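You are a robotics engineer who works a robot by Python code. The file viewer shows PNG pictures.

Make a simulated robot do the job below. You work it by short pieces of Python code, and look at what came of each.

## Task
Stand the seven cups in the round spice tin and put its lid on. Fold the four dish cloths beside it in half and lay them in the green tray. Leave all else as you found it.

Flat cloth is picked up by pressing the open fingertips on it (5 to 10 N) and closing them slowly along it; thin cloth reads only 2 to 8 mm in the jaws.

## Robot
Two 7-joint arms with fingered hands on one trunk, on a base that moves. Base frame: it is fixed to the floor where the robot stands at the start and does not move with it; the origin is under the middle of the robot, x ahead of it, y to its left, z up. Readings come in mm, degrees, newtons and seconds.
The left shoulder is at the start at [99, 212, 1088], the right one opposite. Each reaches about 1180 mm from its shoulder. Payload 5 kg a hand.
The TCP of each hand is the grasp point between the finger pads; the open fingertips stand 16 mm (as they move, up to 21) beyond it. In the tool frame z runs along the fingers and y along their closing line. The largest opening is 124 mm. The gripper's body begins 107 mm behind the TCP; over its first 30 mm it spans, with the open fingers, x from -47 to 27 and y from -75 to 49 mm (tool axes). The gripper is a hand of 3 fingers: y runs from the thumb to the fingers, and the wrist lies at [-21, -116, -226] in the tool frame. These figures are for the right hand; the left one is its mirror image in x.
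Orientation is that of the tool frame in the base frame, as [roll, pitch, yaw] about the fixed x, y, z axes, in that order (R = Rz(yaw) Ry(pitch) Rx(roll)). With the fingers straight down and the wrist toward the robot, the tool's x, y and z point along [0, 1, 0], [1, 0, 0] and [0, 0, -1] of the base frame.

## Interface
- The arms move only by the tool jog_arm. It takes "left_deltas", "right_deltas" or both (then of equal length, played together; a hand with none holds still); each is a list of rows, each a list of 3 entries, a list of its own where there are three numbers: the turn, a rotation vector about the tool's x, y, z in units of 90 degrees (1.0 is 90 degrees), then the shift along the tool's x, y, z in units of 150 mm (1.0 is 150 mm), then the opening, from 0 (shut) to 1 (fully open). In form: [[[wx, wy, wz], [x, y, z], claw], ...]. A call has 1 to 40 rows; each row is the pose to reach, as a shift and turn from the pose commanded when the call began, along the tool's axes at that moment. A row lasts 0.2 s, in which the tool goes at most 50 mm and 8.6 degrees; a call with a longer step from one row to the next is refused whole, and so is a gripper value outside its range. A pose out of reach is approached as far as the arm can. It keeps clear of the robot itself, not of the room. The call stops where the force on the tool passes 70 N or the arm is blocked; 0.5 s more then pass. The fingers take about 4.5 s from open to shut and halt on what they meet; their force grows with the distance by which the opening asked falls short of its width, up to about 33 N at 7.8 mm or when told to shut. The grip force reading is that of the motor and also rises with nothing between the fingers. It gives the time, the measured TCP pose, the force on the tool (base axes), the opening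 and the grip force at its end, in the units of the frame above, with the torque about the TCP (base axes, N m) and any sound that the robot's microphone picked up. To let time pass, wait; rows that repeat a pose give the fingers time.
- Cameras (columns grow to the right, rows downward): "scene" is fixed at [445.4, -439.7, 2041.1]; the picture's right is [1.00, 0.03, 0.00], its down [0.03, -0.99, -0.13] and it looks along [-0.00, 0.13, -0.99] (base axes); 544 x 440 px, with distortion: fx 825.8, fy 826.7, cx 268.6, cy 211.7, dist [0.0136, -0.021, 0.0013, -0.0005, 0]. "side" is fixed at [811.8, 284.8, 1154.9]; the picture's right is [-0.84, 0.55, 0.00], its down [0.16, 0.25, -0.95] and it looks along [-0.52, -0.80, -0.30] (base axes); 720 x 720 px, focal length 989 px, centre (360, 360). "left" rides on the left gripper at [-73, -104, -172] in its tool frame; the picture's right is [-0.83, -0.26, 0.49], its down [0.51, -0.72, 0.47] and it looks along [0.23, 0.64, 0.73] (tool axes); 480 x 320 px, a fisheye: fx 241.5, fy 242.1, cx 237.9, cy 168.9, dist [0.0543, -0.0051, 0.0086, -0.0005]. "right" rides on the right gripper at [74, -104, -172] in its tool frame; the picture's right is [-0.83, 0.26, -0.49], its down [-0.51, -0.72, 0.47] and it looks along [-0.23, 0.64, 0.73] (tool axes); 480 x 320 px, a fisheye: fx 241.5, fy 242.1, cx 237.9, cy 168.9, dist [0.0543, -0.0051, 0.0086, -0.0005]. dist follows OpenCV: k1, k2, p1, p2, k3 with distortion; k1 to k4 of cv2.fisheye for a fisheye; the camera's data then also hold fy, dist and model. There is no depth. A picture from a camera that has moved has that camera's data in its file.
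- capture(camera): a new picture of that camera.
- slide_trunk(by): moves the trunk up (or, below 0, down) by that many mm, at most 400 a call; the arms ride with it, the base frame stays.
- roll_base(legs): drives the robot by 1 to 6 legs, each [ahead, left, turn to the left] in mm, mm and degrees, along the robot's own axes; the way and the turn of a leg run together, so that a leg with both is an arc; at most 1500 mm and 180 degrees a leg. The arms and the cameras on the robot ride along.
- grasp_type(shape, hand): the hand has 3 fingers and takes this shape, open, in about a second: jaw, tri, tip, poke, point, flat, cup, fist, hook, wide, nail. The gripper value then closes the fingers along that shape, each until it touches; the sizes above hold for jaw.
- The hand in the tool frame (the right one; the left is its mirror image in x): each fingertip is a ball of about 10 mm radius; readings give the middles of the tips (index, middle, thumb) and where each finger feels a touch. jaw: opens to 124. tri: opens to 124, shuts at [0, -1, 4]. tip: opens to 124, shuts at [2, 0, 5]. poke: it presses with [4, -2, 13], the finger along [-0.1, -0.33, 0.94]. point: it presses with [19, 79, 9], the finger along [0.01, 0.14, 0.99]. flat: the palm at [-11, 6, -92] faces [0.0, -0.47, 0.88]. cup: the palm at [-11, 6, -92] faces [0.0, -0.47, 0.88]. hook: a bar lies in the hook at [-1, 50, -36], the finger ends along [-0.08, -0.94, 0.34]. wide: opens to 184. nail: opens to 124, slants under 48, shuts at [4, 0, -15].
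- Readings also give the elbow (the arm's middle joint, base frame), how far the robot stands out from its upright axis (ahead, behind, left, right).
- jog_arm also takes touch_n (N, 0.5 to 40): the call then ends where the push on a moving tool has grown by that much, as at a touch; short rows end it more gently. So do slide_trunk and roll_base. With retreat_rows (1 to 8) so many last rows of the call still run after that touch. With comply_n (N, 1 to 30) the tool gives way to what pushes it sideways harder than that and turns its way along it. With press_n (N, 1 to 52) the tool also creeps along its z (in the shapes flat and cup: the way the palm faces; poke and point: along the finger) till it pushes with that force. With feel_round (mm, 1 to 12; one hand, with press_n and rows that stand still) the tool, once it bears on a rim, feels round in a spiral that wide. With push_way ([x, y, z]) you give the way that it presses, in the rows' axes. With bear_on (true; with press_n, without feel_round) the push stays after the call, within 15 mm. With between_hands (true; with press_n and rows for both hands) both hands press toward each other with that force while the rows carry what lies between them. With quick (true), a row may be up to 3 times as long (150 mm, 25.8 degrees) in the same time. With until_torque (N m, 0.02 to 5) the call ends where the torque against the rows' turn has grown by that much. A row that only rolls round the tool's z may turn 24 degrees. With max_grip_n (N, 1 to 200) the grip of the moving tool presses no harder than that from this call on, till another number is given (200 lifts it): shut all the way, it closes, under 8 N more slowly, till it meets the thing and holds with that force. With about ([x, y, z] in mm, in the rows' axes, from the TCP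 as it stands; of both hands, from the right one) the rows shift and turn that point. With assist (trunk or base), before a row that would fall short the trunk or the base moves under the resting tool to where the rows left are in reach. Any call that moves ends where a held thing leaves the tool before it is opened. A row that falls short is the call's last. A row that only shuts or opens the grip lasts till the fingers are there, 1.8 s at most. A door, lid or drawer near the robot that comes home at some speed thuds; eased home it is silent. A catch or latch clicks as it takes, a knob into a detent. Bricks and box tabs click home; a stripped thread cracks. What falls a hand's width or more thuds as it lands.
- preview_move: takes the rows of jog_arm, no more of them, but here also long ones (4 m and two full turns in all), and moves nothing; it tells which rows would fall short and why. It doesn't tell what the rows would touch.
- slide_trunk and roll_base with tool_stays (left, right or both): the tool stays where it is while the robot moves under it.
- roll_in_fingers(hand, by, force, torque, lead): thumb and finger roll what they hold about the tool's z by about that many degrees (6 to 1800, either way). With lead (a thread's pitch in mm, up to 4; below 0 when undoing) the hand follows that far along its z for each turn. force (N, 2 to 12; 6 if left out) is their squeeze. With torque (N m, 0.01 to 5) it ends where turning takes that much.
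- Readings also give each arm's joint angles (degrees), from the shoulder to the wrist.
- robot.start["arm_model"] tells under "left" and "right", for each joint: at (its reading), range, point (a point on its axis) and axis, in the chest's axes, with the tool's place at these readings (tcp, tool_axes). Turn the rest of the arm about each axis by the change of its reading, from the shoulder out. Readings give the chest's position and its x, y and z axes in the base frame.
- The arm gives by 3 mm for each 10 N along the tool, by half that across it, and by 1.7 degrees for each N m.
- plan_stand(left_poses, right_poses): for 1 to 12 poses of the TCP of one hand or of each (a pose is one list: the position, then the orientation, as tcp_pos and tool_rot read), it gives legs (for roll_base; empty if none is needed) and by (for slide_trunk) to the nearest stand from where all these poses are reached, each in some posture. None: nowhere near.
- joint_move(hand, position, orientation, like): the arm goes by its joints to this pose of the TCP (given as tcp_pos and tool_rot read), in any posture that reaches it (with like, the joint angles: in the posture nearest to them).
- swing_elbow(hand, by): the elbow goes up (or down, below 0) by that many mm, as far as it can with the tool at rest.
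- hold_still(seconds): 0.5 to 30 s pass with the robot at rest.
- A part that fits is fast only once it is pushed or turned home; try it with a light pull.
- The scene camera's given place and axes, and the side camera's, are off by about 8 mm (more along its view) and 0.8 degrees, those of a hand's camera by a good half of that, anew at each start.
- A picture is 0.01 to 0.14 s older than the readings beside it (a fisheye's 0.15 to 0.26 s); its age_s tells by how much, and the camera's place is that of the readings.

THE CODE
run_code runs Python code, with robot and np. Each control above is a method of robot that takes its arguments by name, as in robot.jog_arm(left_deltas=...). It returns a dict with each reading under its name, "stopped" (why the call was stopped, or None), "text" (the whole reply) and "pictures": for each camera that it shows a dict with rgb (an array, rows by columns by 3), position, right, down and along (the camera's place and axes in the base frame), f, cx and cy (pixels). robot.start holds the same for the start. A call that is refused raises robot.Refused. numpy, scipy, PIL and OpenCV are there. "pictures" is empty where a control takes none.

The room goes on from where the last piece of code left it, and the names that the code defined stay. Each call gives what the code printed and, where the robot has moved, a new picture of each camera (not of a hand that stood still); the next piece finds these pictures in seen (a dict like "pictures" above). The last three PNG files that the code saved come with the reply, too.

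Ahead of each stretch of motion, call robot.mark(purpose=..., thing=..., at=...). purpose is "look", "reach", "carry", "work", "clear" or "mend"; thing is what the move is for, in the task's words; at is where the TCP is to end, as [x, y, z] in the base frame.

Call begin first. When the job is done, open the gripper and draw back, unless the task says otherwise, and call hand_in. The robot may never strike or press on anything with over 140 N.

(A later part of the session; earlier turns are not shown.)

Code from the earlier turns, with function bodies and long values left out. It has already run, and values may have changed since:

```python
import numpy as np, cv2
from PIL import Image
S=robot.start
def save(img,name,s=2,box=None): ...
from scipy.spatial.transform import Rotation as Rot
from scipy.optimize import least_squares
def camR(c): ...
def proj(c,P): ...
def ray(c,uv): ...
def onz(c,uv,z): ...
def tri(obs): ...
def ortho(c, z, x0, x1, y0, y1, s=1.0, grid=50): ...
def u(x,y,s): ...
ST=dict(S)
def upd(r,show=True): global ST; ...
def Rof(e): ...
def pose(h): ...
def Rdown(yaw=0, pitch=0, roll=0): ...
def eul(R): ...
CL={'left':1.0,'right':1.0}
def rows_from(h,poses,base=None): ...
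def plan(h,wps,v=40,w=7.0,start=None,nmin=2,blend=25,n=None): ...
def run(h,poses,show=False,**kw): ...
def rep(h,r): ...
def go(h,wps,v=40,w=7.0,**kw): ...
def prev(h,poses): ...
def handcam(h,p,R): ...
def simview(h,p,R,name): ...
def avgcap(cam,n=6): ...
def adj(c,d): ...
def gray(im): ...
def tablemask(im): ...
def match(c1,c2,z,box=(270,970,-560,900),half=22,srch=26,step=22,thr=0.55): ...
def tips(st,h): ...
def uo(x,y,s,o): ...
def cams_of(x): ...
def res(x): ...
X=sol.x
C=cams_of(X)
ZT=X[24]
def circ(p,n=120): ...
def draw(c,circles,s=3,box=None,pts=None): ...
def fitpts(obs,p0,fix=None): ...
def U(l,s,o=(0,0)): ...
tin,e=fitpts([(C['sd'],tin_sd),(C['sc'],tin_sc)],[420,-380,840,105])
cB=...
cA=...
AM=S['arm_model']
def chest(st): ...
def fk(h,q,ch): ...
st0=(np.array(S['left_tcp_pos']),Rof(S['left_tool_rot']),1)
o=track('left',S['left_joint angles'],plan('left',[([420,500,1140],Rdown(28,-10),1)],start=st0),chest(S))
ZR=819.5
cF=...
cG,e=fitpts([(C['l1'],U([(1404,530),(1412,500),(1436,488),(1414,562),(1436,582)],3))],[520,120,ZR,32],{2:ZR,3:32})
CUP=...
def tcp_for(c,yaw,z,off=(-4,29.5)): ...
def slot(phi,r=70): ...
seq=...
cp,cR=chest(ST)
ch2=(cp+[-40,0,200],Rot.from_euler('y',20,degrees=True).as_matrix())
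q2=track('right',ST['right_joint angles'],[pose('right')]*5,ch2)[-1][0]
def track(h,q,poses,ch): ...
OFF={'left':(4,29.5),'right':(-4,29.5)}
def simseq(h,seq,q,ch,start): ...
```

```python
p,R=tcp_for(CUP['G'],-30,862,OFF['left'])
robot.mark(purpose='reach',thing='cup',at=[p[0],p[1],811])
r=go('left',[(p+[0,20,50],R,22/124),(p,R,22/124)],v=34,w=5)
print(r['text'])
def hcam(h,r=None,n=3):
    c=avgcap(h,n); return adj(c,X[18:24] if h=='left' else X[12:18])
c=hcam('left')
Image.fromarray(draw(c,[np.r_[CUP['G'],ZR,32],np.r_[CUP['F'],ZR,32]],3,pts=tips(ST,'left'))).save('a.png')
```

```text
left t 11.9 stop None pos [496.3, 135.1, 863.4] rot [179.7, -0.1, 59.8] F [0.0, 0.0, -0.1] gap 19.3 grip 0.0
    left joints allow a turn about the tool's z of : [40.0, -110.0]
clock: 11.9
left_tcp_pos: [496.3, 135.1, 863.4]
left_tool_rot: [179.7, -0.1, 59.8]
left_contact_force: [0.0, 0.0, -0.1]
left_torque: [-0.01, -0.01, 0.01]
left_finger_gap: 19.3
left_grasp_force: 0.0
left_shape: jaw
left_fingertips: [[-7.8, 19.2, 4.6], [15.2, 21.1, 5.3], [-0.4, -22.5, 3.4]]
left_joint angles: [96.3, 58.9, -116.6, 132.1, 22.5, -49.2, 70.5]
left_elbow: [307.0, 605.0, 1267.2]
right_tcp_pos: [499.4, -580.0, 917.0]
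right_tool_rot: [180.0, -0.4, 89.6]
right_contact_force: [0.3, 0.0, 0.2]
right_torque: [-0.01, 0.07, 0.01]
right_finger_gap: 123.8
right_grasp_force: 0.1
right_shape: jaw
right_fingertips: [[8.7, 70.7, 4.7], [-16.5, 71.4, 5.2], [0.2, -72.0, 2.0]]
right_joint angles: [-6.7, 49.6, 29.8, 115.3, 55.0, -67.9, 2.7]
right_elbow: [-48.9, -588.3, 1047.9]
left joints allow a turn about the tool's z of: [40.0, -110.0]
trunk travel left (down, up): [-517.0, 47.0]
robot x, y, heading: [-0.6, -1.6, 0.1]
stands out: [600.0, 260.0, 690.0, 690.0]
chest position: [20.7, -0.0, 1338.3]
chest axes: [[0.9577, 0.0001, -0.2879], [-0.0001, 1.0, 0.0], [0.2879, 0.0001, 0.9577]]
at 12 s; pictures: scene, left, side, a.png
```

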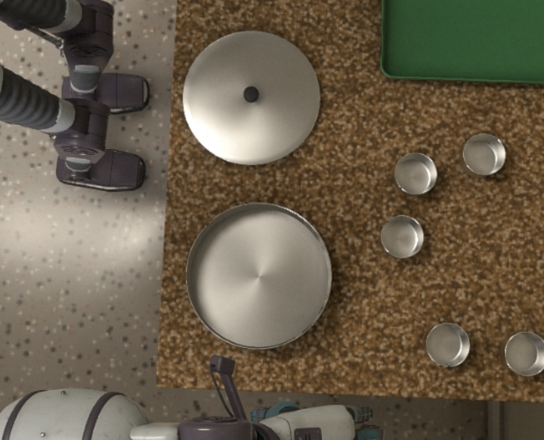

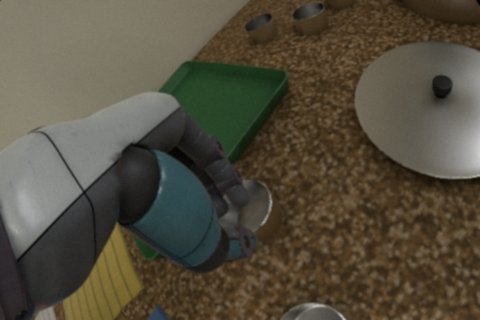

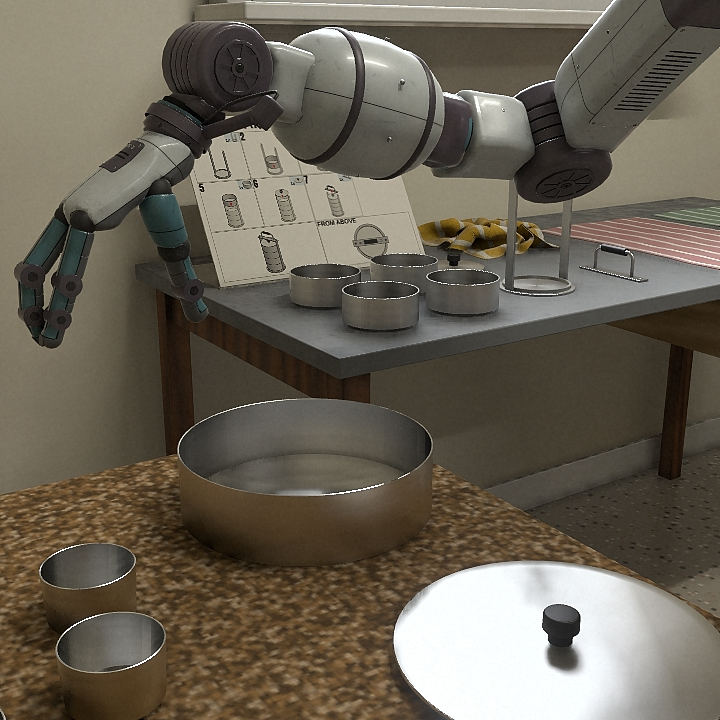

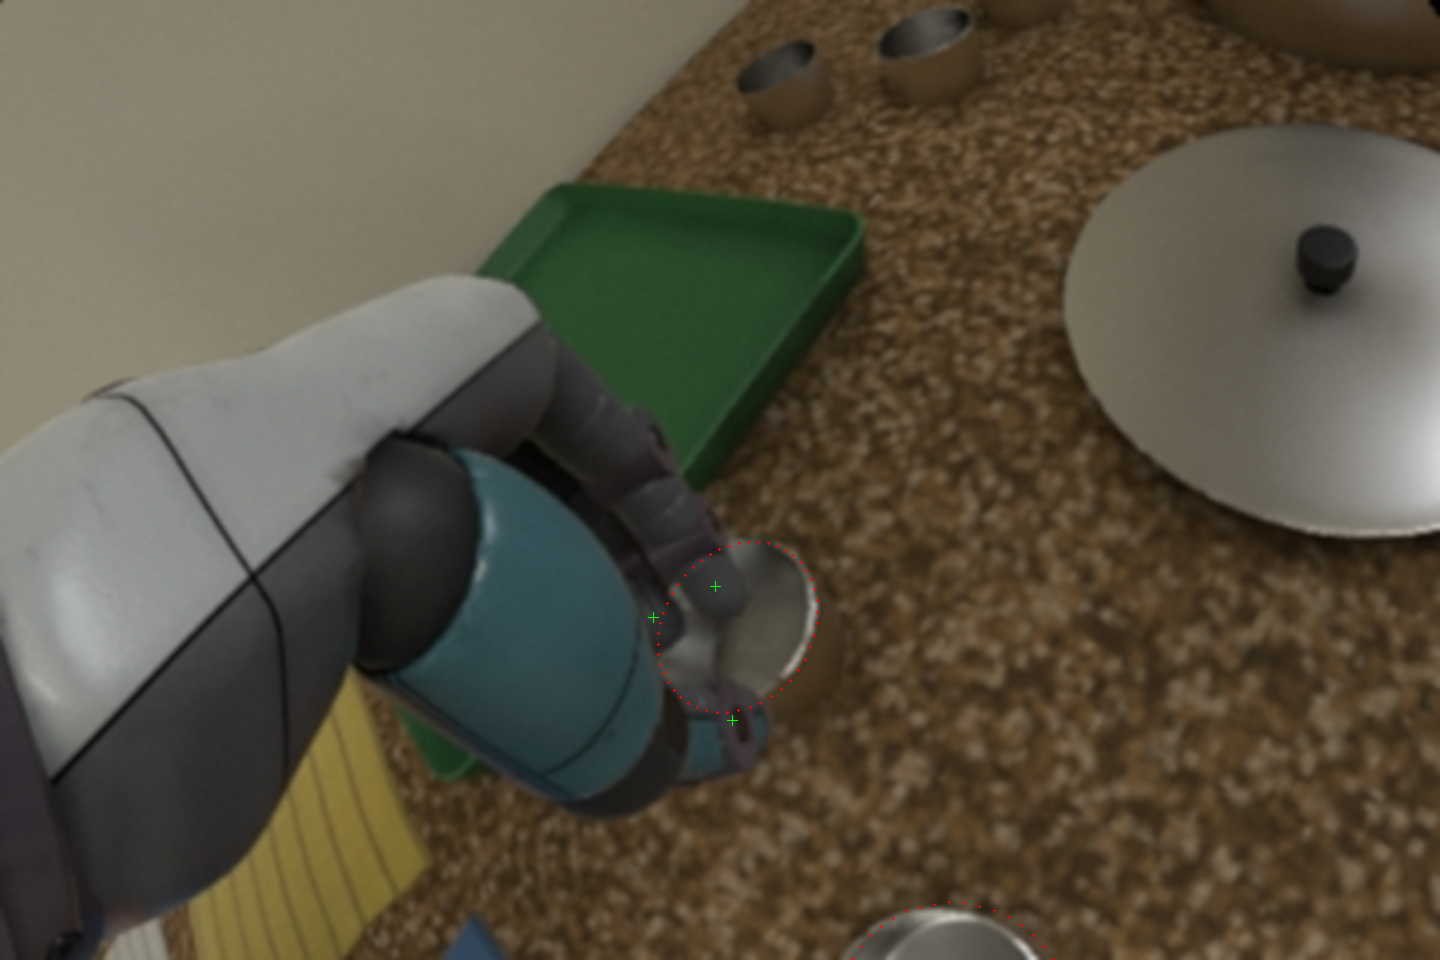

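```python
p,R=tcp_for(CUP['G'],-30,811,OFF['left'])
r=go('left',[(p,R,22/124)],v=14,touch_n=5)
if not r['stopped']:
    r=run('left',[(p,R,0.0)],max_grip_n=15)
    print(r['text'])
c=hcam('left')
Image.fromarray(draw(c,[np.r_[CUP['G'],ZR,32],np.r_[CUP['F'],ZR,32]],5,(130,120,350,320),pts=tips(ST,'left'))).save('a.png')
```

```text
left t 14.6 stop None pos [496.5, 136.2, 811.0] rot [-179.9, 0.3, 59.8] F [-0.1, -0.1, 0.2] gap 19.3 grip 0.1
    left joints allow a turn about the tool's z of : [40.0, -110.0]
left t 15.2 stop None pos [496.7, 136.3, 812.0] rot [179.9, -0.4, 60.3] F [0.1, 0.1, -0.1] gap 6.3 grip 0.0
    left joints allow a turn about the tool's z of : [40.0, -110.0]
clock: 15.2
left_tcp_pos: [496.7, 136.3, 812.0]
left_tool_rot: [179.9, -0.4, 60.3]
left_contact_force: [0.1, 0.1, -0.1]
left_torque: [-0.02, -0.02, 0.0]
left_finger_gap: 6.3
left_grasp_force: 0.0
left_shape: jaw
left_fingertips: [[-7.9, 11.0, 5.9], [14.9, 15.3, 5.5], [-0.3, -15.0, 3.9]]
left_joint angles: [91.0, 56.8, -117.0, 127.9, 16.4, -47.9, 73.5]
left_elbow: [312.8, 595.0, 1239.0]
right_tcp_pos: [499.4, -580.0, 916.9]
right_tool_rot: [180.0, -0.4, 89.6]
right_contact_force: [0.0, 0.4, 0.1]
right_torque: [-0.07, 0.0, -0.03]
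right_finger_gap: 123.8
right_grasp_force: 0.1
right_shape: jaw
right_fingertips: [[8.7, 70.7, 4.7], [-16.5, 71.4, 5.2], [0.2, -72.0, 2.0]]
right_joint angles: [-6.7, 49.6, 29.8, 115.3, 55.0, -67.9, 2.7]
right_elbow: [-48.9, -588.3, 1047.9]
left joints allow a turn about the tool's z of: [40.0, -110.0]
trunk travel left (down, up): [-517.0, 47.0]
robot x, y, heading: [-0.6, -1.6, 0.1]
stands out: [600.0, 260.0, 680.0, 690.0]
chest position: [21.0, -0.0, 1338.2]
chest axes: [[0.9575, 0.0001, -0.2884], [-0.0001, 1.0, 0.0], [0.2884, 0.0, 0.9575]]
at 15 s; pictures: scene, left, side, a.png
```

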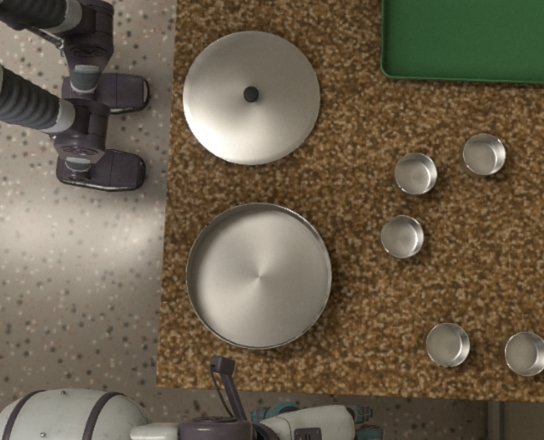

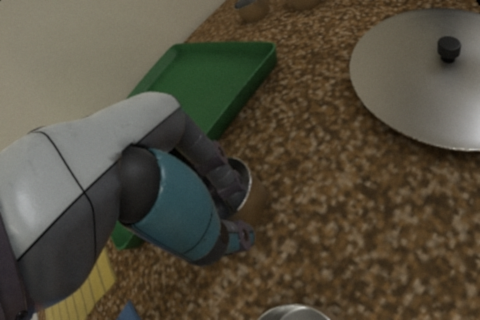

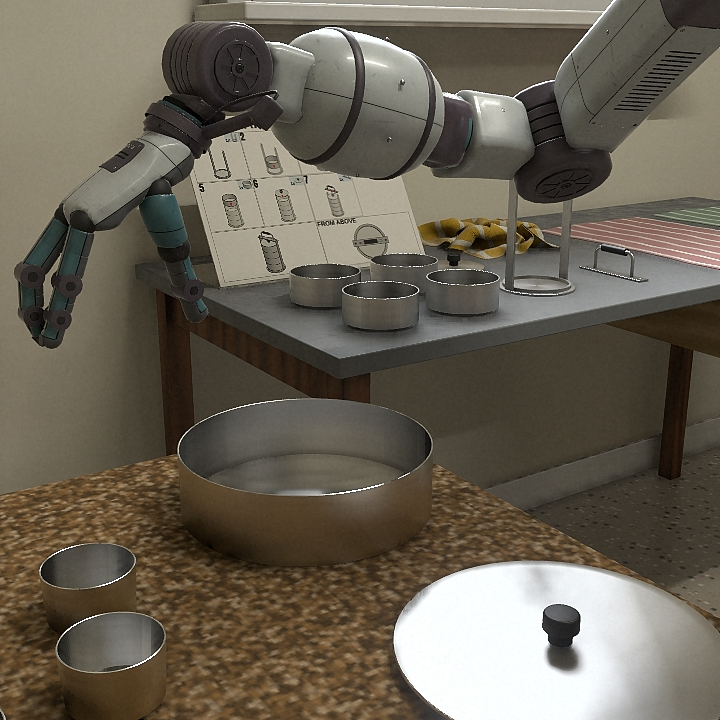

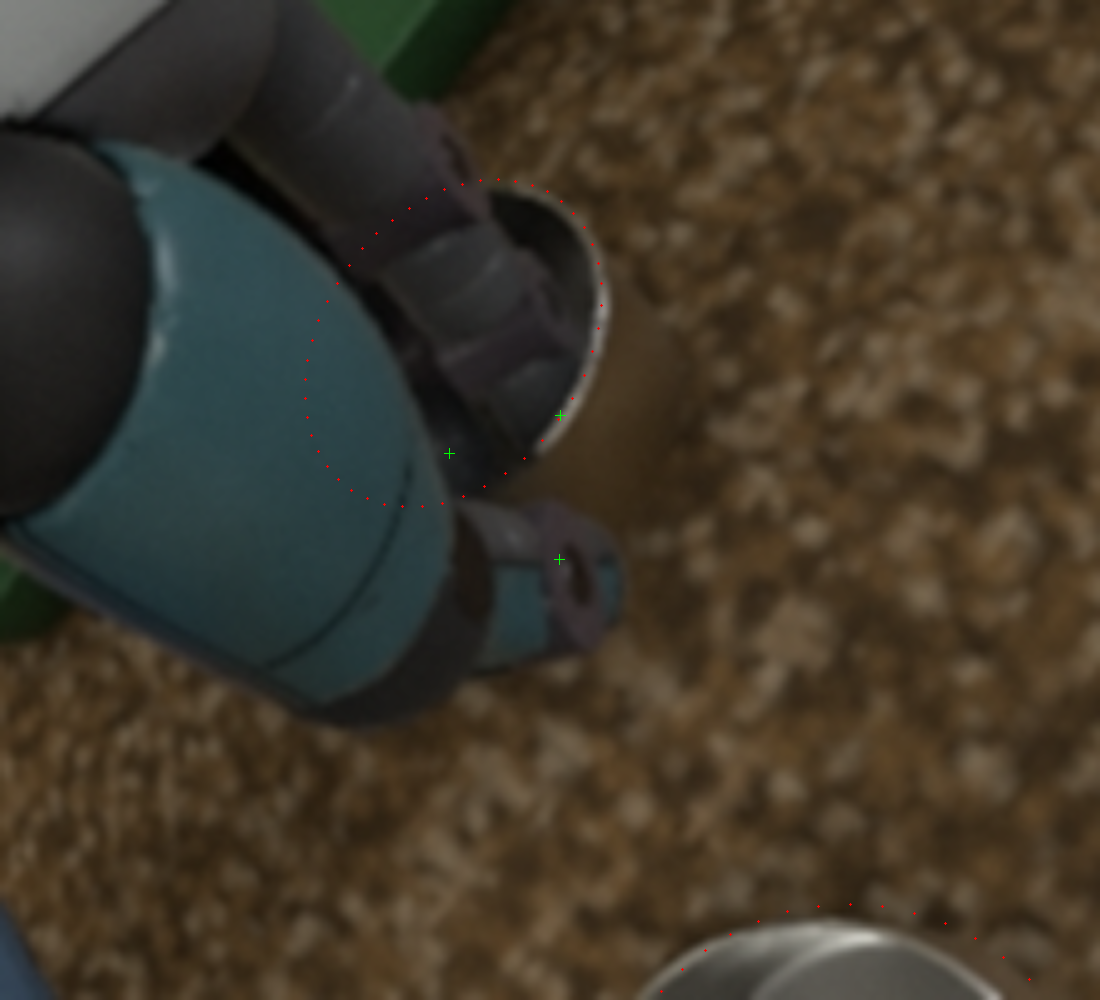

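```python
r=robot.capture(camera='left'); print(r['text'])
```

```text
taken
at 15 s; pictures: none, as the robot has not moved
```

```python
CMD={'left':None,'right':None}
def base(h):
    m=pose(h); c=CMD[h]
    if c is not None and np.linalg.norm(c[0]-m[0])<3.5 and np.degrees((c[1].inv()*m[1]).magnitude())<1.5: return c
    return m
def run(h,poses,show=False,**kw):
    r=robot.jog_arm(**{h+'_deltas':rows_from(h,poses,base(h))},**kw); CL[h]=poses[-1][2]
    CMD[h]=None if (r['stopped'] or 'press_n' in kw or 'comply_n' in kw) else (np.array(poses[-1][0],float),poses[-1][1])
    upd(r,False); rep(h,r)
    if show: print(r['text'])
    return r
def go(h,wps,v=40,w=7.0,**kw):
    ps=plan(h,wps,v,w,start=(*base(h),CL[h]))
    while len(ps)>40:
        run(h,ps[:40],**kw); ps=ps[40:]
    return run(h,ps,**kw)
def rep(h,r):
    print(h,'t',r.get('clock'),'stop',r['stopped'],'pos',r.get(h+'_tcp_pos'),'rot',r.get(h+'_tool_rot'),'F',r.get(h+'_contact_force'),'gap',r.get(h+'_finger_gap'),'grip',r.get(h+'_grasp_force'),'tips',r.get(h+'_fingertips'),'elbow',r.get(h+'_elbow'))
    for k,v in r.items():
        if k not in S and 'joints allow' not in k: print('   ',k,':',v)
pG,RG=p,R
pS,RS=tcp_for(slot(-85),-60,896,OFF['left'])
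robot.mark(purpose='carry',thing='cup',at=[pS[0],pS[1],814])
r=run('left',[(p,R,0),(p+[0,0,4],R,0),(p+[0,0,14],R,0),(p+[0,0,30],R,0),(p+[0,0,45],R,0)])
c=hcam('left')
Image.fromarray(draw(c,[np.r_[CUP['G'],ZR+45,32]],5,(130,120,350,320),pts=tips(ST,'left'))).save('a.png')
```

```text
left t 16.7 stop None pos [496.7, 135.8, 855.7] rot [-179.9, 0.2, 59.8] F [0.0, 0.0, -0.3] gap 1.6 grip 15.2 tips [[-8.8, 8.8, 4.9], [15.4, 12.7, 5.5], [0.0, -11.3, 3.0]] elbow [308.0, 604.1, 1264.0]
    left_touch : [[-12.6, 3.7, 5.4], [20.8, 7.4, 4.7], [-0.4, -3.7, 4.2]]
at 17 s; pictures: scene, left, side, a.png
```

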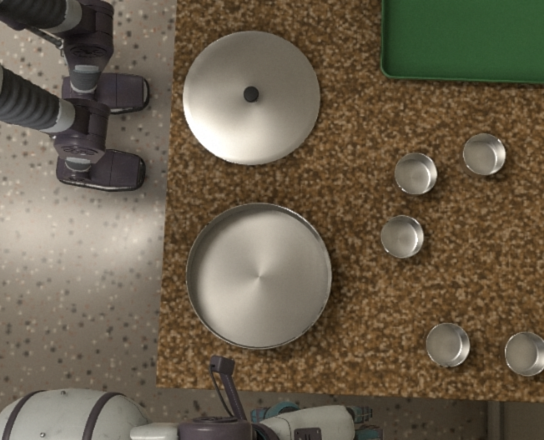

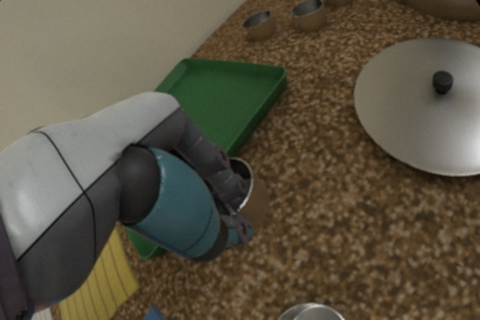

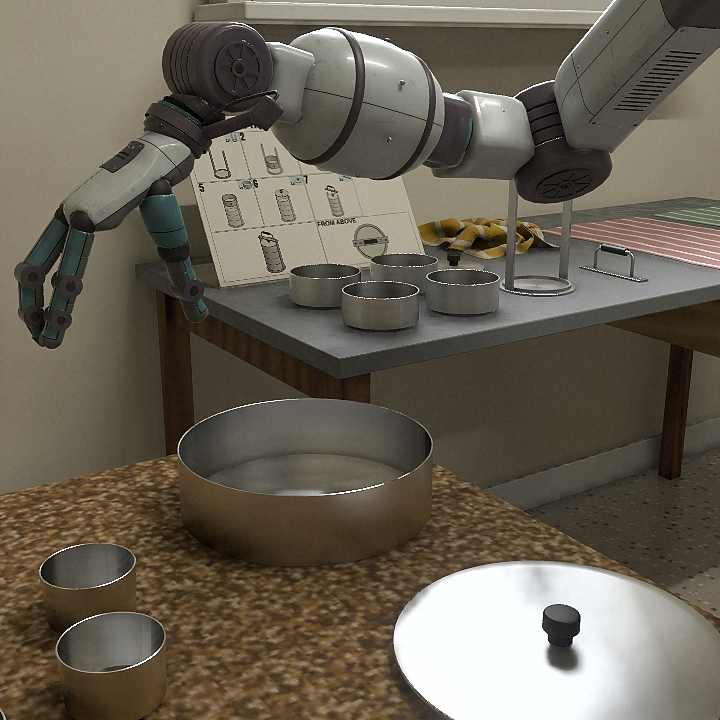

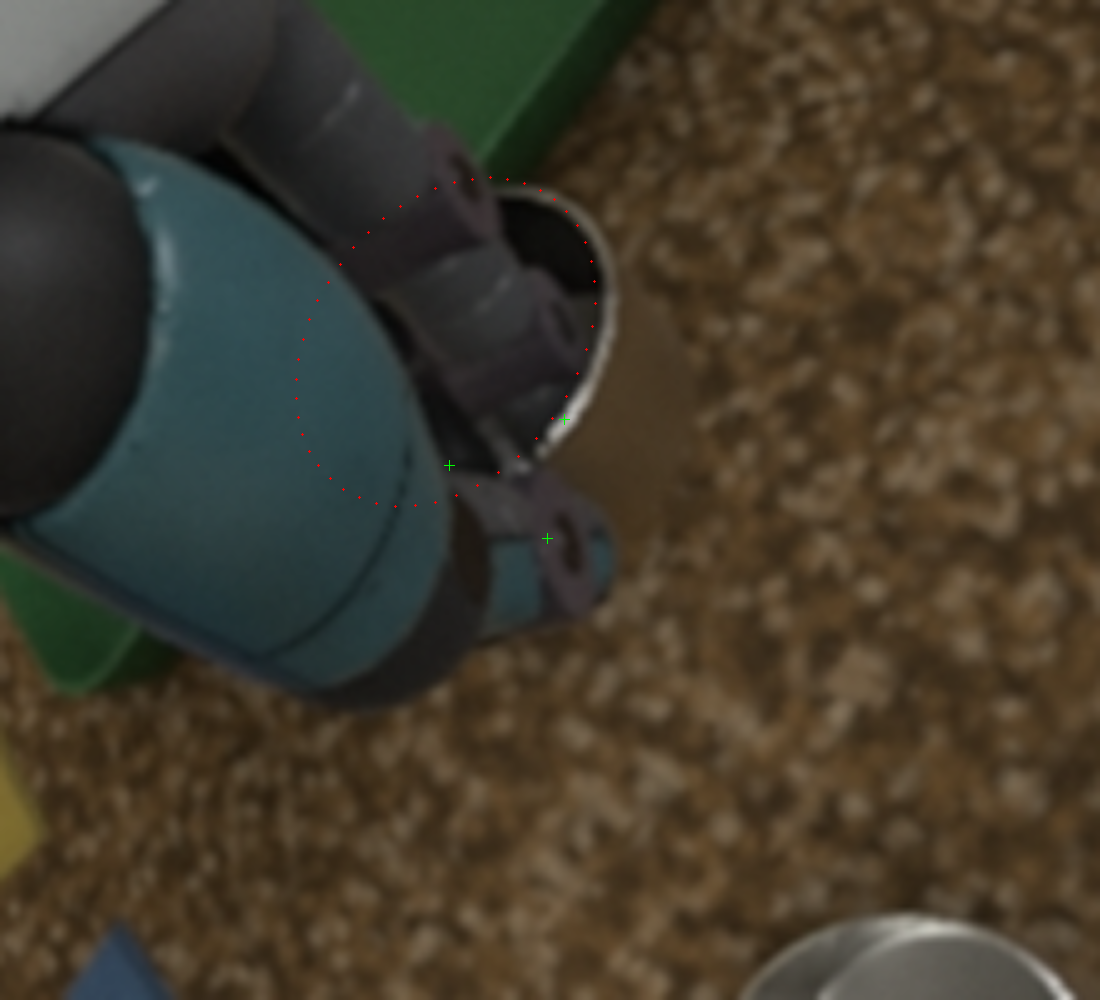

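```python
pS,RS=tcp_for(slot(-85),-60,884,OFF['left'])
r=go('left',[(pG+[0,-40,90],None,0),(pS+[0,40,20],RS,0),(pS,RS,0)],v=42)
def fixcams(n=4):
    a=dict(C['sc']); a['rgb']=avgcap('scene',n)['rgb']; b=dict(C['sd']); b['rgb']=avgcap('side',n)['rgb']; return a,b
def heldc(h,off=None):
    p,R=pose(h); o=off or OFF[h]
    return np.r_[p+R.apply([o[0],o[1],-8.5]),32]
a,b=fixcams(); hc=heldc('left'); print(hc)
Image.fromarray(draw(b,[hc,hc+[0,0,-39.5,-2.5],tin],5,(170,270,450,480),pts=tips(ST,'left'))).save('a.png')
Image.fromarray(draw(a,[hc,tin],5,(170,190,350,380),pts=tips(ST,'left'))).save('b.png')
```

```text
left t 20.7 stop None pos [406.6, -432.0, 884.2] rot [-180.0, 0.4, 30.0] F [-0.1, 0.0, -0.2] gap 1.6 grip 14.8 tips [[-8.8, 8.8, 4.9], [15.4, 12.7, 5.5], [0.0, -11.3, 3.0]] elbow [460.0, 112.8, 1124.0]
    left_touch : [[-12.3, 2.8, 4.7], [21.4, 8.0, 5.4], [0.5, -4.0, 3.2]]
[ 424.9 -455.5  892.7   32. ]
at 21 s; pictures: scene, left, side, a.png, b.png
```

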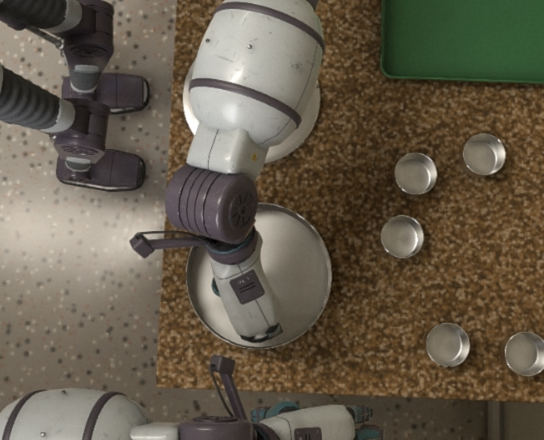

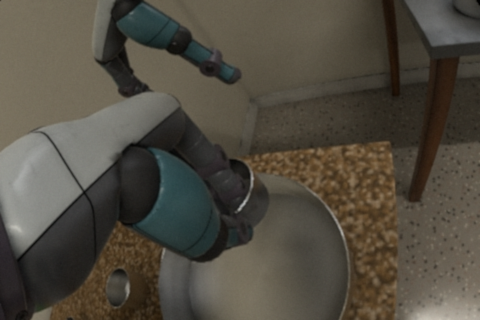

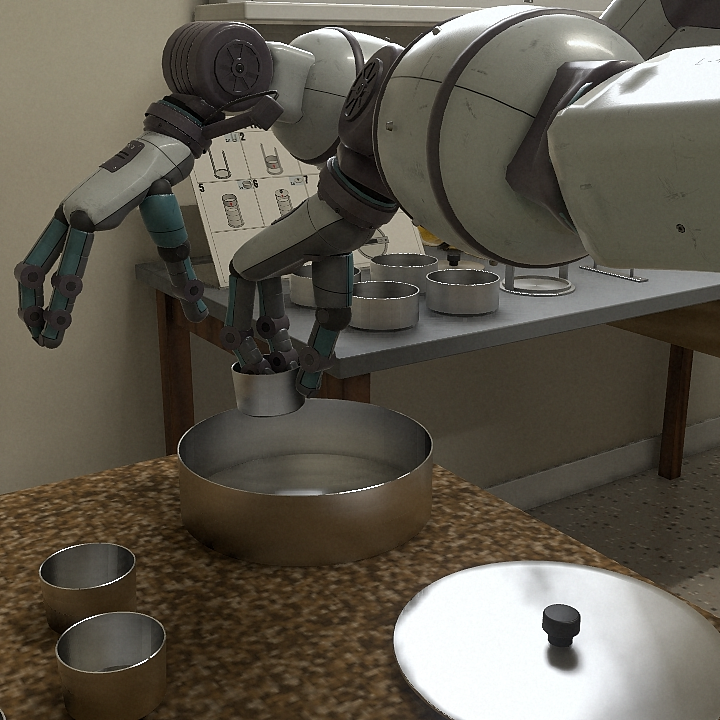

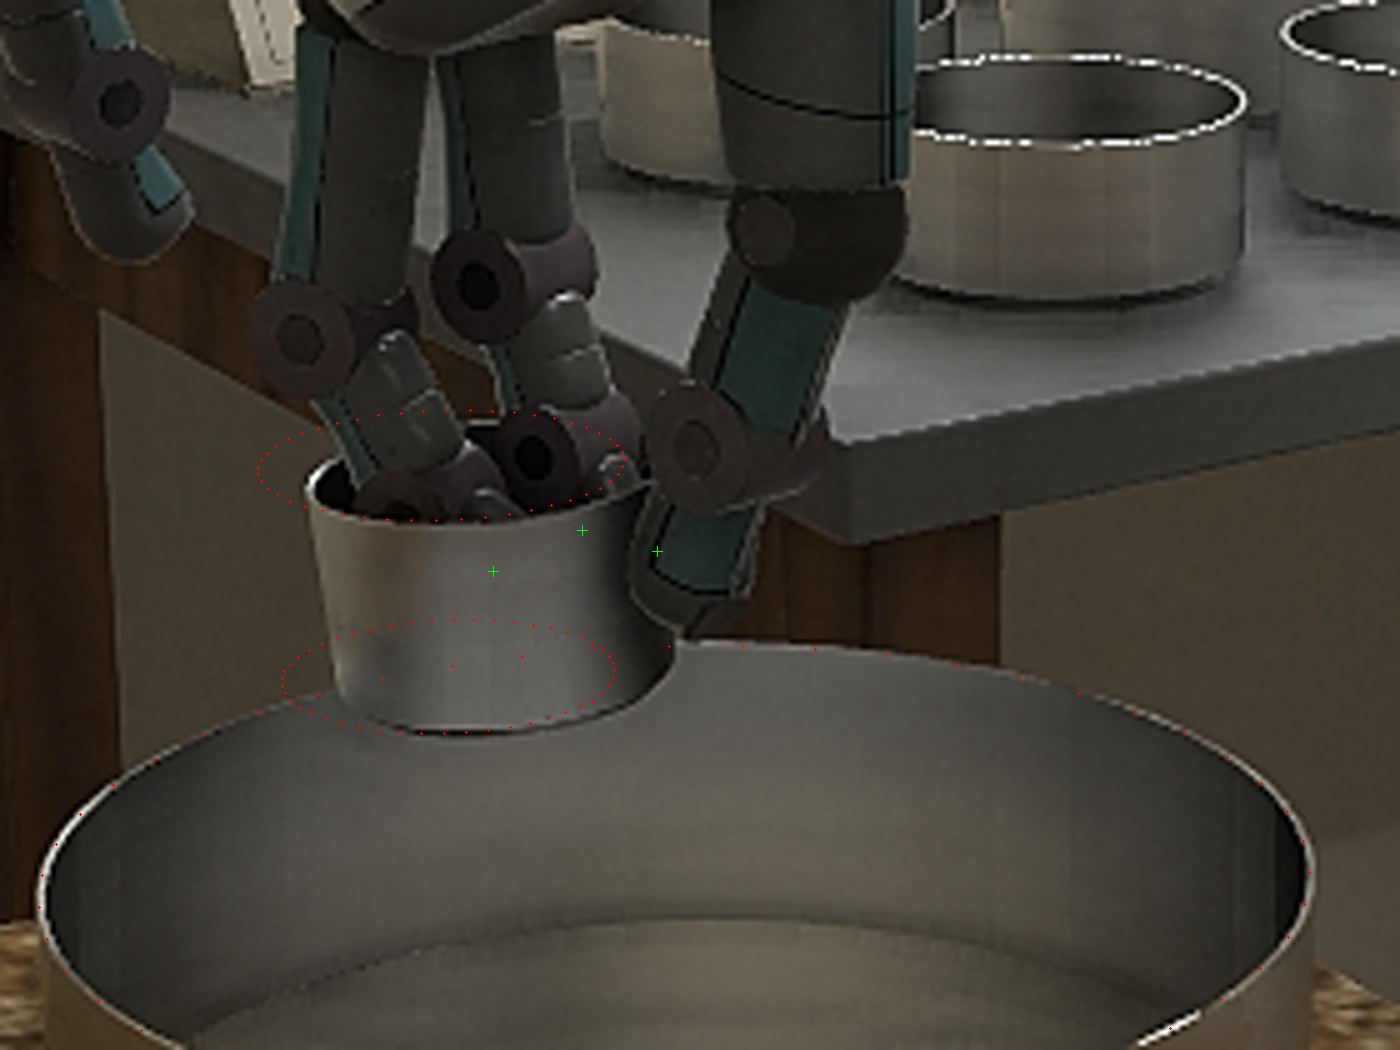

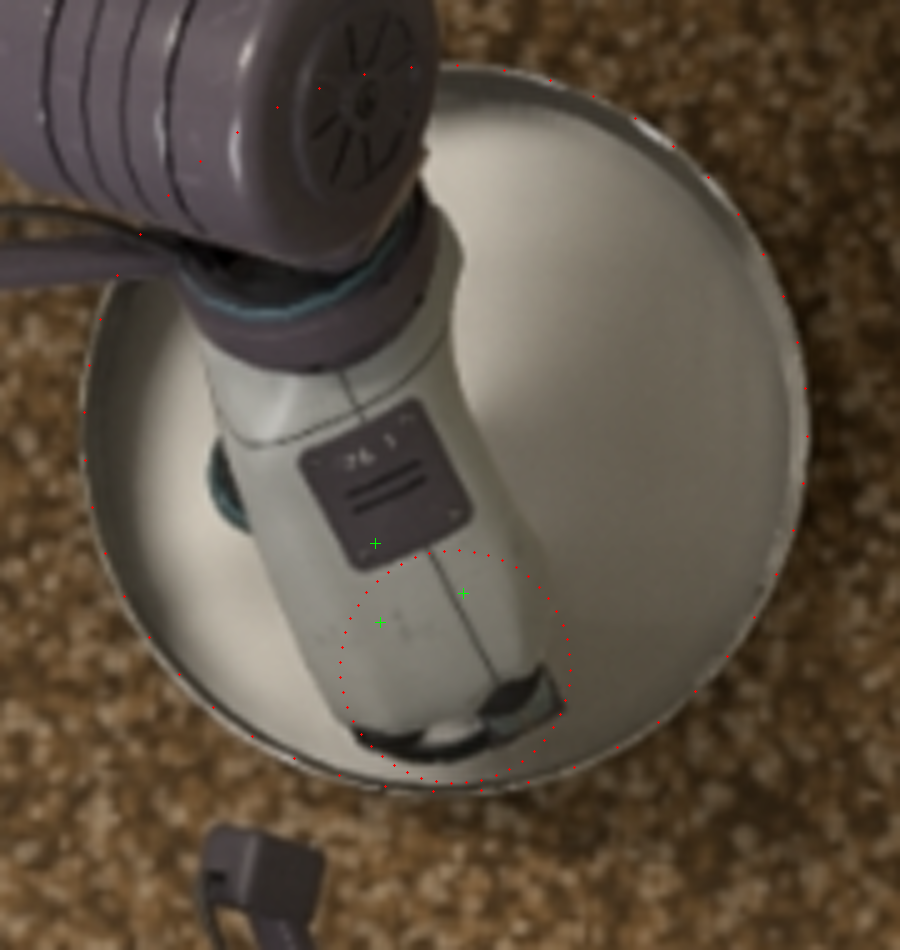

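```python
REF=dict(C['sc'])  # texture reference (start picture)
def loc(c,box=(270,970,-560,120),refs=None,half=16,verbose=True,srch=14):
    """correct a hand camera's pose on the table texture"""
    refs=refs or [C['sc']]
    for it in range(2):
        ms=[]
        for ref in refs:
            m=match(ref,c,ZT,box,half=half,srch=srch if it==0 else 4,step=14,thr=0.8)
            if len(m): ms.append(np.c_[onz(ref,m[:,:2],ZT).reshape(-1,3),m[:,2:4]])
        if not ms: print('no match'); return c
        m=np.concatenate(ms)
        f=lambda d: np.r_[((proj(adj(c,d),m[:,:3])-m[:,3:5])/0.3).ravel(),d[:3]/4,d[3:]/0.4]
        s=least_squares(f,np.zeros(6),loss='soft_l1'); c0=c; c=adj(c,s.x)
        if verbose: print('loc n',len(m),'dpos',c['position']-c0['position'],'drot',s.x[3:].round(2).tolist(),'rms',round(float(np.std(s.fun[:-6])*0.3),2))
    return c
cL=hcam('left'); cR=hcam('right')
cLl=loc(cL); cRl=loc(cR)
Image.fromarray(draw(cLl,[hc,tin],5,(140,130,380,320))).save('a.png')
Image.fromarray(draw(cRl,[hc,tin],5,(0,100,240,320))).save('b.png')
```

```text
loc n 85 dpos [-3.5  1.8 -0.6] drot [0.05, 0.05, -0.07] rms 0.08
loc n 99 dpos [ 0.1 -0.   0.1] drot [0.01, -0.02, -0.0] rms 0.07
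loc n 364 dpos [ 0.3  0.7 -1.4] drot [0.07, -0.05, 0.27] rms 0.09
loc n 363 dpos [-0.   0.1  0.1] drot [0.01, -0.01, 0.0] rms 0.08
at 21 s; pictures: a.png, b.png
```

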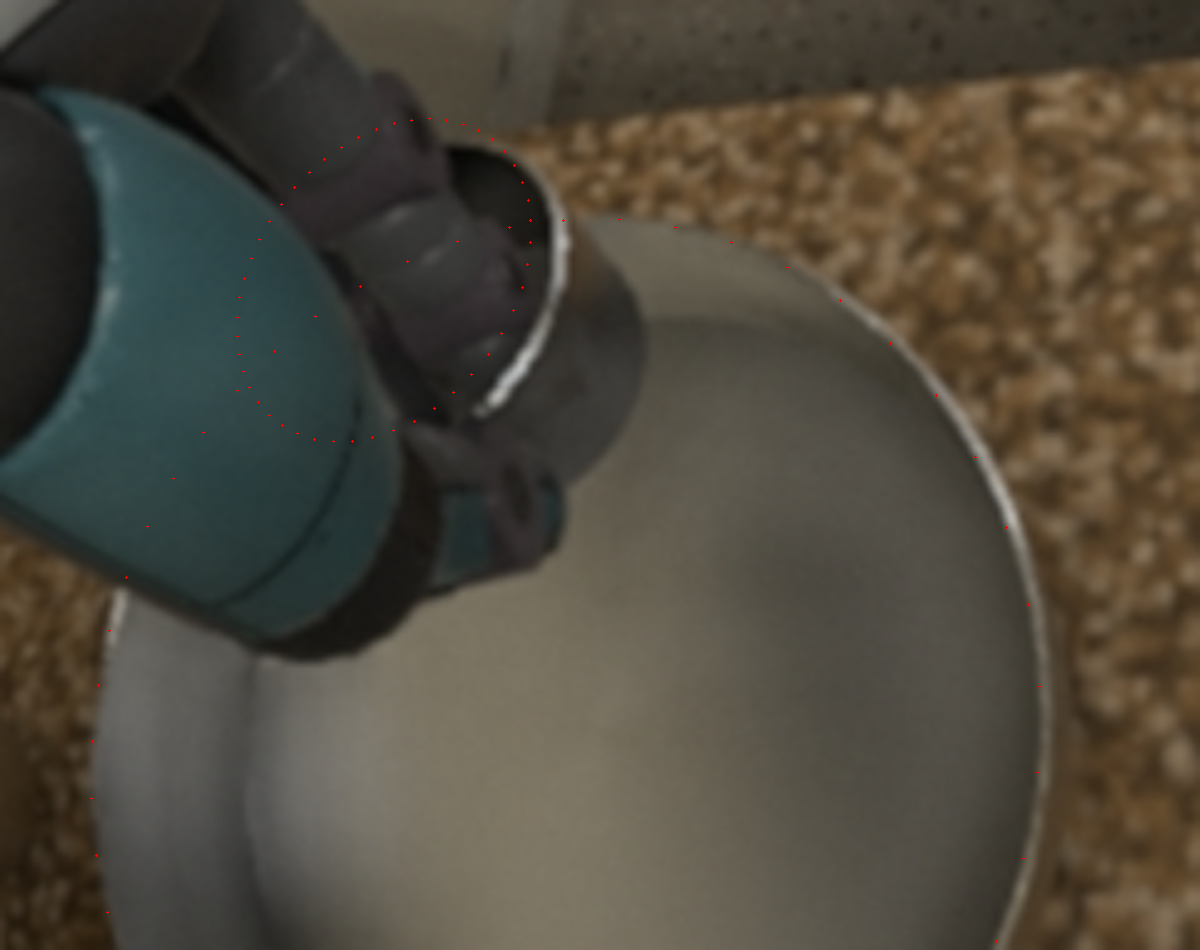

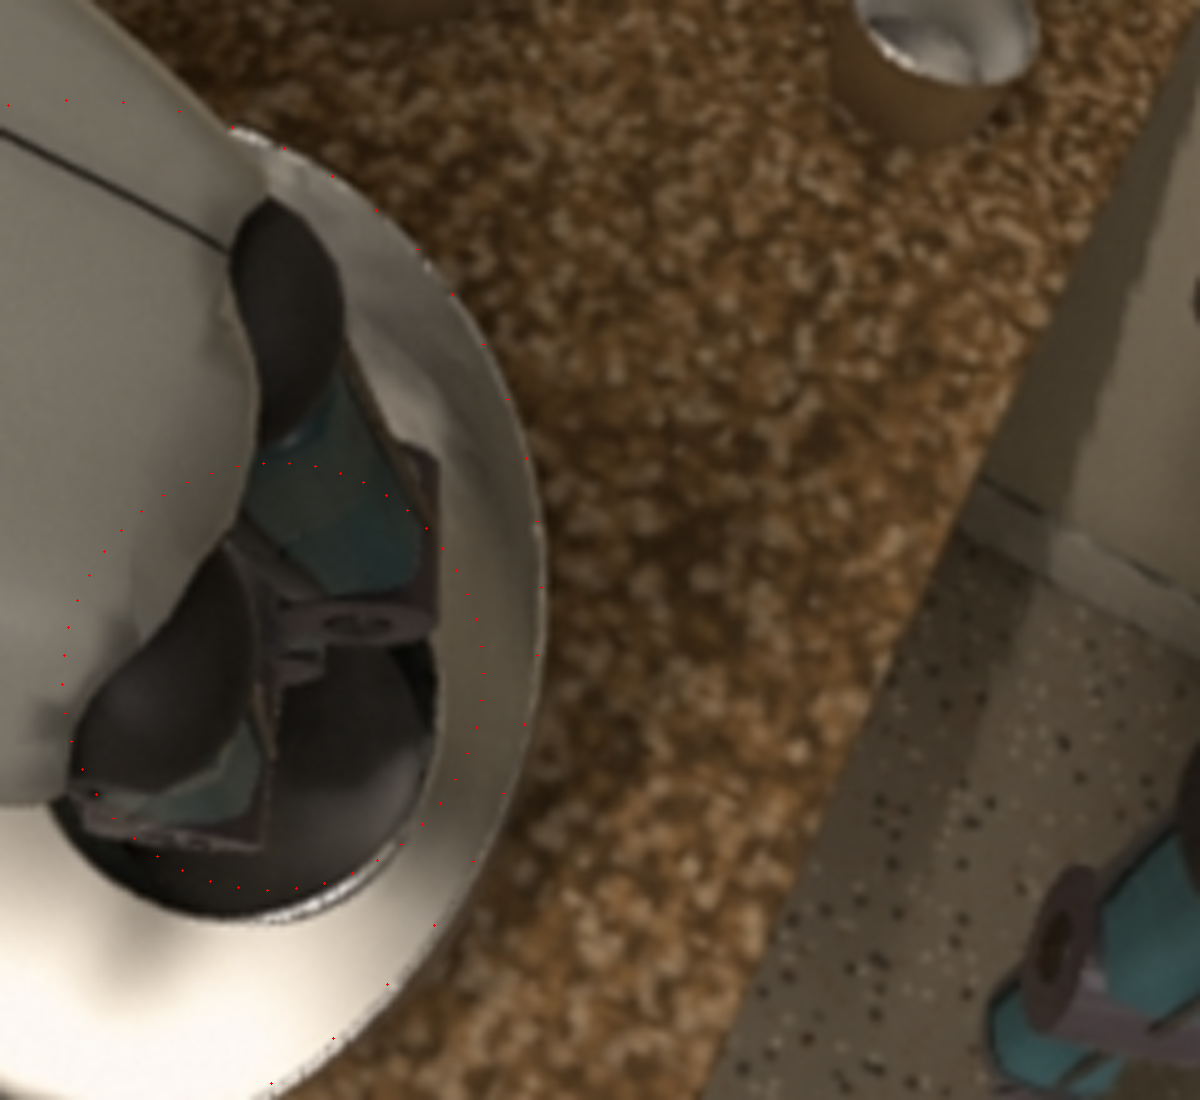

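```python
def circ3(p,n=360,dz=0,r=None):
    t=np.linspace(0,2*np.pi,n,endpoint=False); r=r or p[5]
    Rr=Rot.from_rotvec([p[3],p[4],0],degrees=True)
    return p[:3]+Rr.apply(np.stack([r*np.cos(t),r*np.sin(t),np.full(n,dz)],-1))
def cdist(curve,uv):
    a=curve; b=np.roll(curve,-1,0); out=[]
    for q in uv:
        i=np.argmin(((0.5*(a+b)-q)**2).sum(1)); t=b[i]-a[i]; t=t/np.linalg.norm(t)
        out.append(t[0]*(q-a[i])[1]-t[1]*(q-a[i])[0])
    return np.array(out)
def fit3(obs,p0,r=31.3,bottom=None,zp=None,tp=4):
    def f(x):
        p=np.r_[x,r]; o=[cdist(proj(c,circ3(p)),uv)/0.5 for c,uv in obs]
        if bottom: o+= [cdist(proj(c,circ3(p,dz=-38.5,r=29.5)),uv)/1.0 for c,uv in bottom]
        o.append(x[3:5]/tp)
        if zp: o.append(np.array([(x[2]-zp[0])/zp[1]]))
        return np.concatenate(o)
    s=least_squares(f,np.r_[p0[:3],0,0],loss='soft_l1',diff_step=None,x_scale=1.0)
    p=np.r_[s.x,r]; print('rim',p,'bottom',circ3(p,dz=-39.5).mean(0),'rms',np.std(s.fun).round(2)); return p
pf=fit3([(cLl,U([(455,143),(500,150),(540,180),(562,240),(553,300),(520,365),(482,410)],5,(140,130))),
 (cRl,U([(55,805),(110,880),(200,918),(290,917),(360,880),(415,810),(437,720),(432,660)],5,(0,100))),
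 (b,U([(308,488),(330,463),(350,515),(430,526),(520,519),(600,500),(640,485),(485,421)],5,(170,270)))],hc)
print(hc, slot(-85), 'tool frame',pose('left')[1].inv().apply(pf[:3]-pose('left')[0]))
pt=fit3([(cLl,U([(600,217),(700,228),(800,270),(880,328),(950,405),(1010,515),(1043,640),(1045,760),(1030,860),(115,620),(95,760),(105,890)],5,(140,130))),
 (cRl,U([(240,133),(330,177),(430,268),(500,380),(540,540),(535,700),(470,870),(340,1035)],5,(0,100))),
 (b,U([(42,890),(100,800),(250,716),(720,642),(900,652),(1100,697),(1260,785),(1312,870),(1270,960),(1170,1025),(100,1000)],5,(170,270)))],tin,r=105.5,tp=0.1)
```

```text
rim [ 417.7 -452.7  890.7    2.9    2.7   31.3] bottom [ 415.8 -450.7  851.3] rms 1.1
[ 424.9 -455.5  892.7   32. ] [ 425.3 -455.7] tool frame [-0.8 23.5 -6.5]
rim [ 418.2 -387.   840.2   -0.1   -0.   105.5] bottom [ 418.2 -387.   800.7] rms 0.95
at 21 s; pictures: none, as the robot has not moved
```

```python
tin[:2]=[418.7,-386.5]
def corr(h,pf,target,zrim):
    p,R=base(h); D=Rot.from_rotvec([pf[3],pf[4],0],degrees=True).inv()
    return np.r_[target[:2],zrim]+D.apply(p-pf[:3]),D*R
p1,R1=corr('left',pf,slot(-85),822.5)
print(p1,eul(R1))
r=go('left',[(p1+[0,0,58],R1,0),(p1+[0,0,-4],R1,0)],v=8,touch_n=3)
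a,b=fixcams()
Image.fromarray(draw(b,[np.r_[slot(-85),822.5,32],tin],5,(170,330,450,540))).save('a.png')
```

```text
[ 414.6 -436.1  814.3] [176.1270212281866, -0.8856014424643461, 30.02994365781333]
left t 24.6 stop stopped in row 12 (left hand): the force on the tool changed by as much as was asked; the commanded pose now lies on the row's line, as far along as the tool got pos [414.1, -436.8, 815.9] rot [176.0, -0.5, 30.0] F [-0.2, 0.2, 1.4] gap 1.8 grip 15.0 tips [[-8.8, 7.7, 4.8], [15.6, 13.0, 3.6], [-0.2, -11.9, 3.2]] elbow [400.1, 128.2, 1026.1]
    left_touch : [[-11.6, 3.0, 4.6], [20.6, 8.3, 4.4], [0.1, -4.2, 3.7]]
    stopped in row 12 (left hand) : the force on the tool changed by as much as was asked; the commanded pose now lies on the row's line, as far along as the tool got
at 25 s; pictures: scene, left, side, a.png
```

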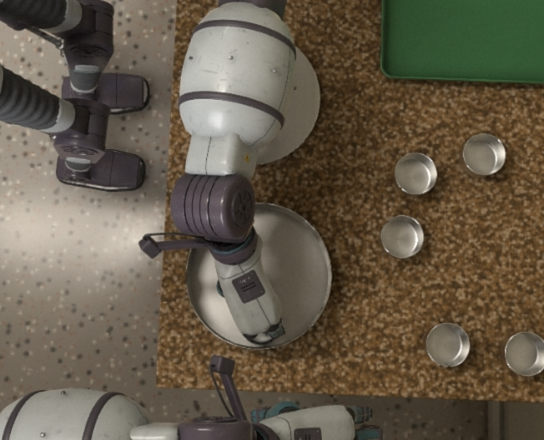

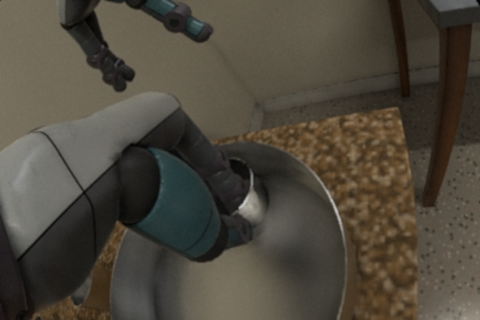

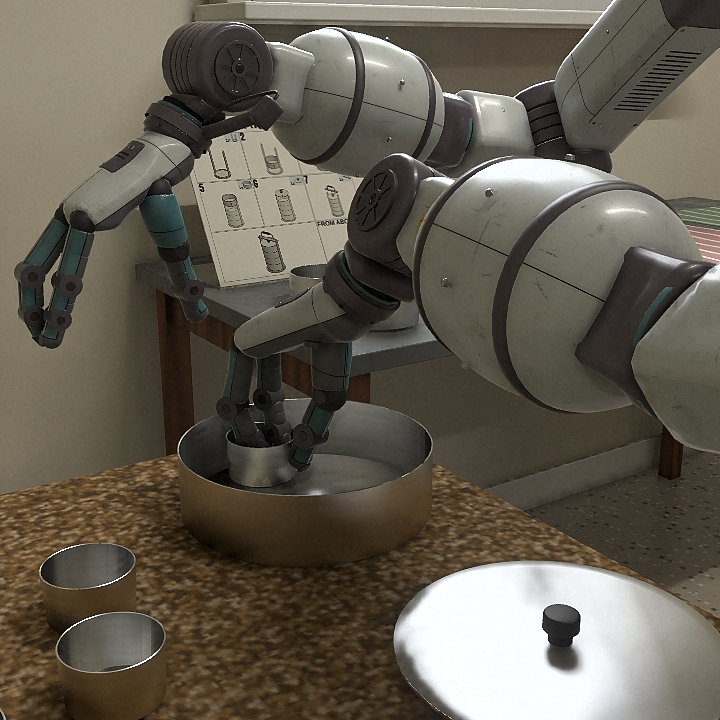

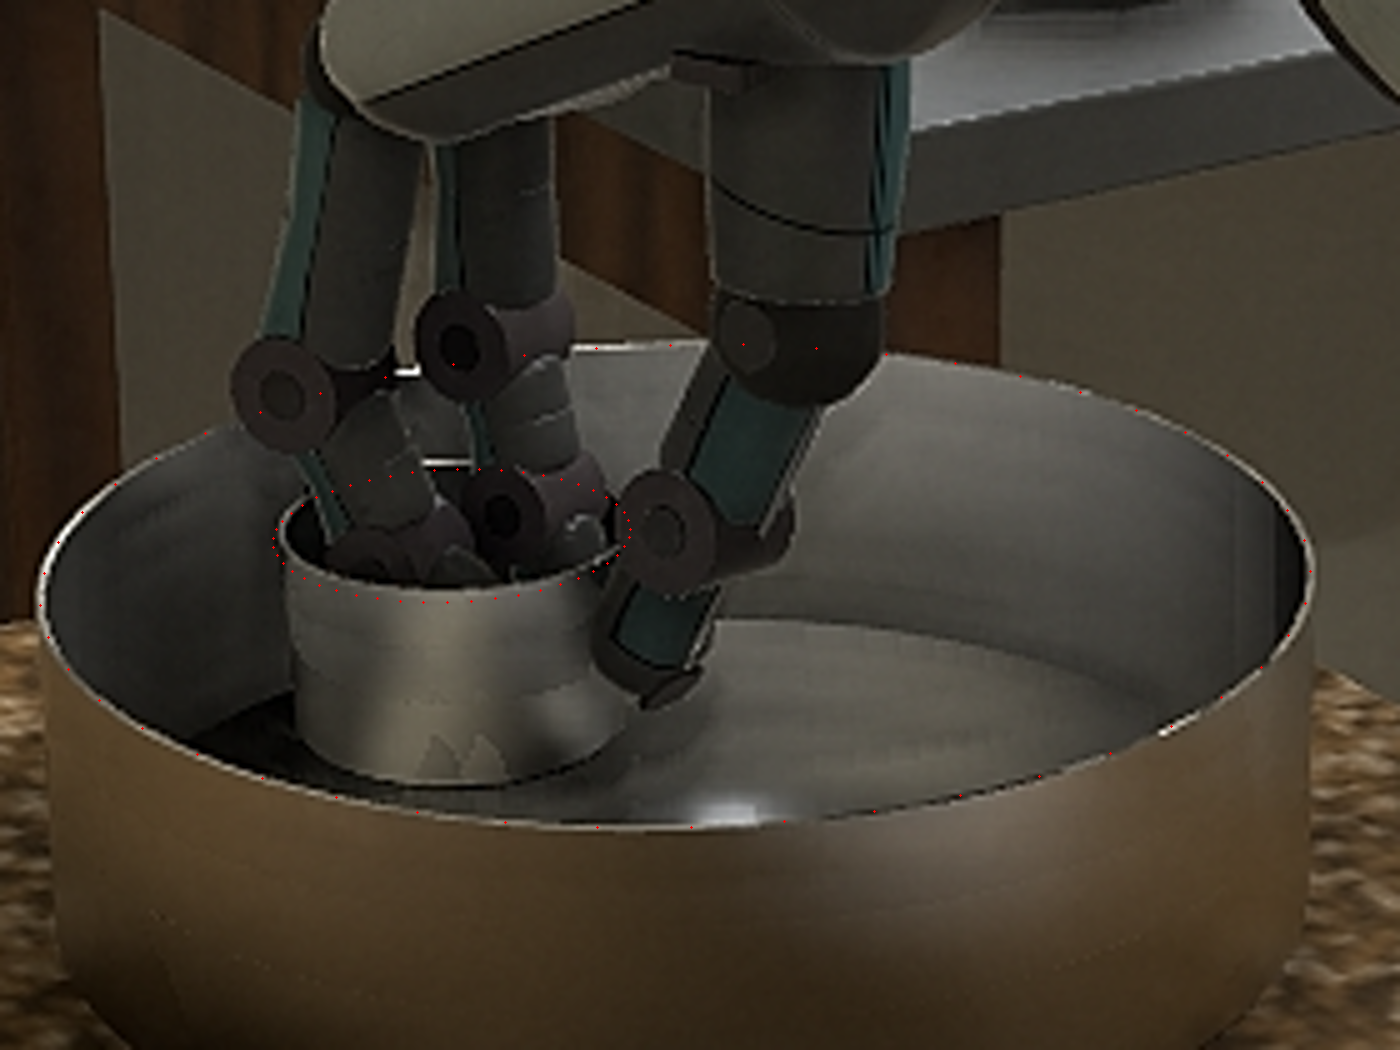

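```python
def release(h,shift=0,c=16/124):
    p,R=base(h); q=p+R.apply([0,shift,0])
    run(h,[(p+R.apply([0,shift*0.5,0]),R,c),(q,R,c),(q,R,c)])
    return q,R
robot.mark(purpose='clear',thing='cup',at=(base('left')[0]+[0,0,70]).tolist())
q,R=release('left',-1.5)
OFF['left']=(2,27)
pF,RF=tcp_for(CUP['F']+[-1,1],-20,858,OFF['left'])
robot.mark(purpose='reach',thing='cup',at=[pF[0],pF[1],811])
r=go('left',[(q+[0,0,35],None,16/124,16),(q+[0,0,75],None,16/124,28),(pF+[10,-60,35],RF,22/124),(pF,RF,22/124)],v=42)
a,b=fixcams(); c=hcam('left')
Image.fromarray(draw(c,[np.r_[CUP['F'],ZR,32]],5,(130,120,350,320),pts=tips(ST,'left'))).save('a.png')
Image.fromarray(draw(a,[np.r_[slot(-85),824,32],tin],5,(170,190,350,380))).save('b.png')
```

```text
left t 26.2 stop None pos [414.1, -434.4, 815.7] rot [176.0, -0.5, 30.0] F [-0.2, 0.0, -0.1] gap 16.6 grip 0.1 tips [[-8.9, 18.4, 4.8], [14.8, 17.4, 5.1], [-0.4, -19.0, 3.9]] elbow [400.2, 130.0, 1025.9]
left t 29.9 stop None pos [383.2, 0.7, 893.2] rot [179.2, 0.0, 61.2] F [0.1, -0.2, -0.1] gap 20.6 grip 0.2 tips [[-8.9, 19.7, 5.7], [15.0, 20.6, 4.6], [0.1, -21.9, 3.8]] elbow [300.2, 518.1, 1069.9]
    left hand out of reach, approached as far as the arm can : row 16 (row 16: joint 4 at its end (1 is at the shoulder); short by 32.0 mm and 2.0 degrees)
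at 30 s; pictures: scene, left, side, a.png, b.png
```

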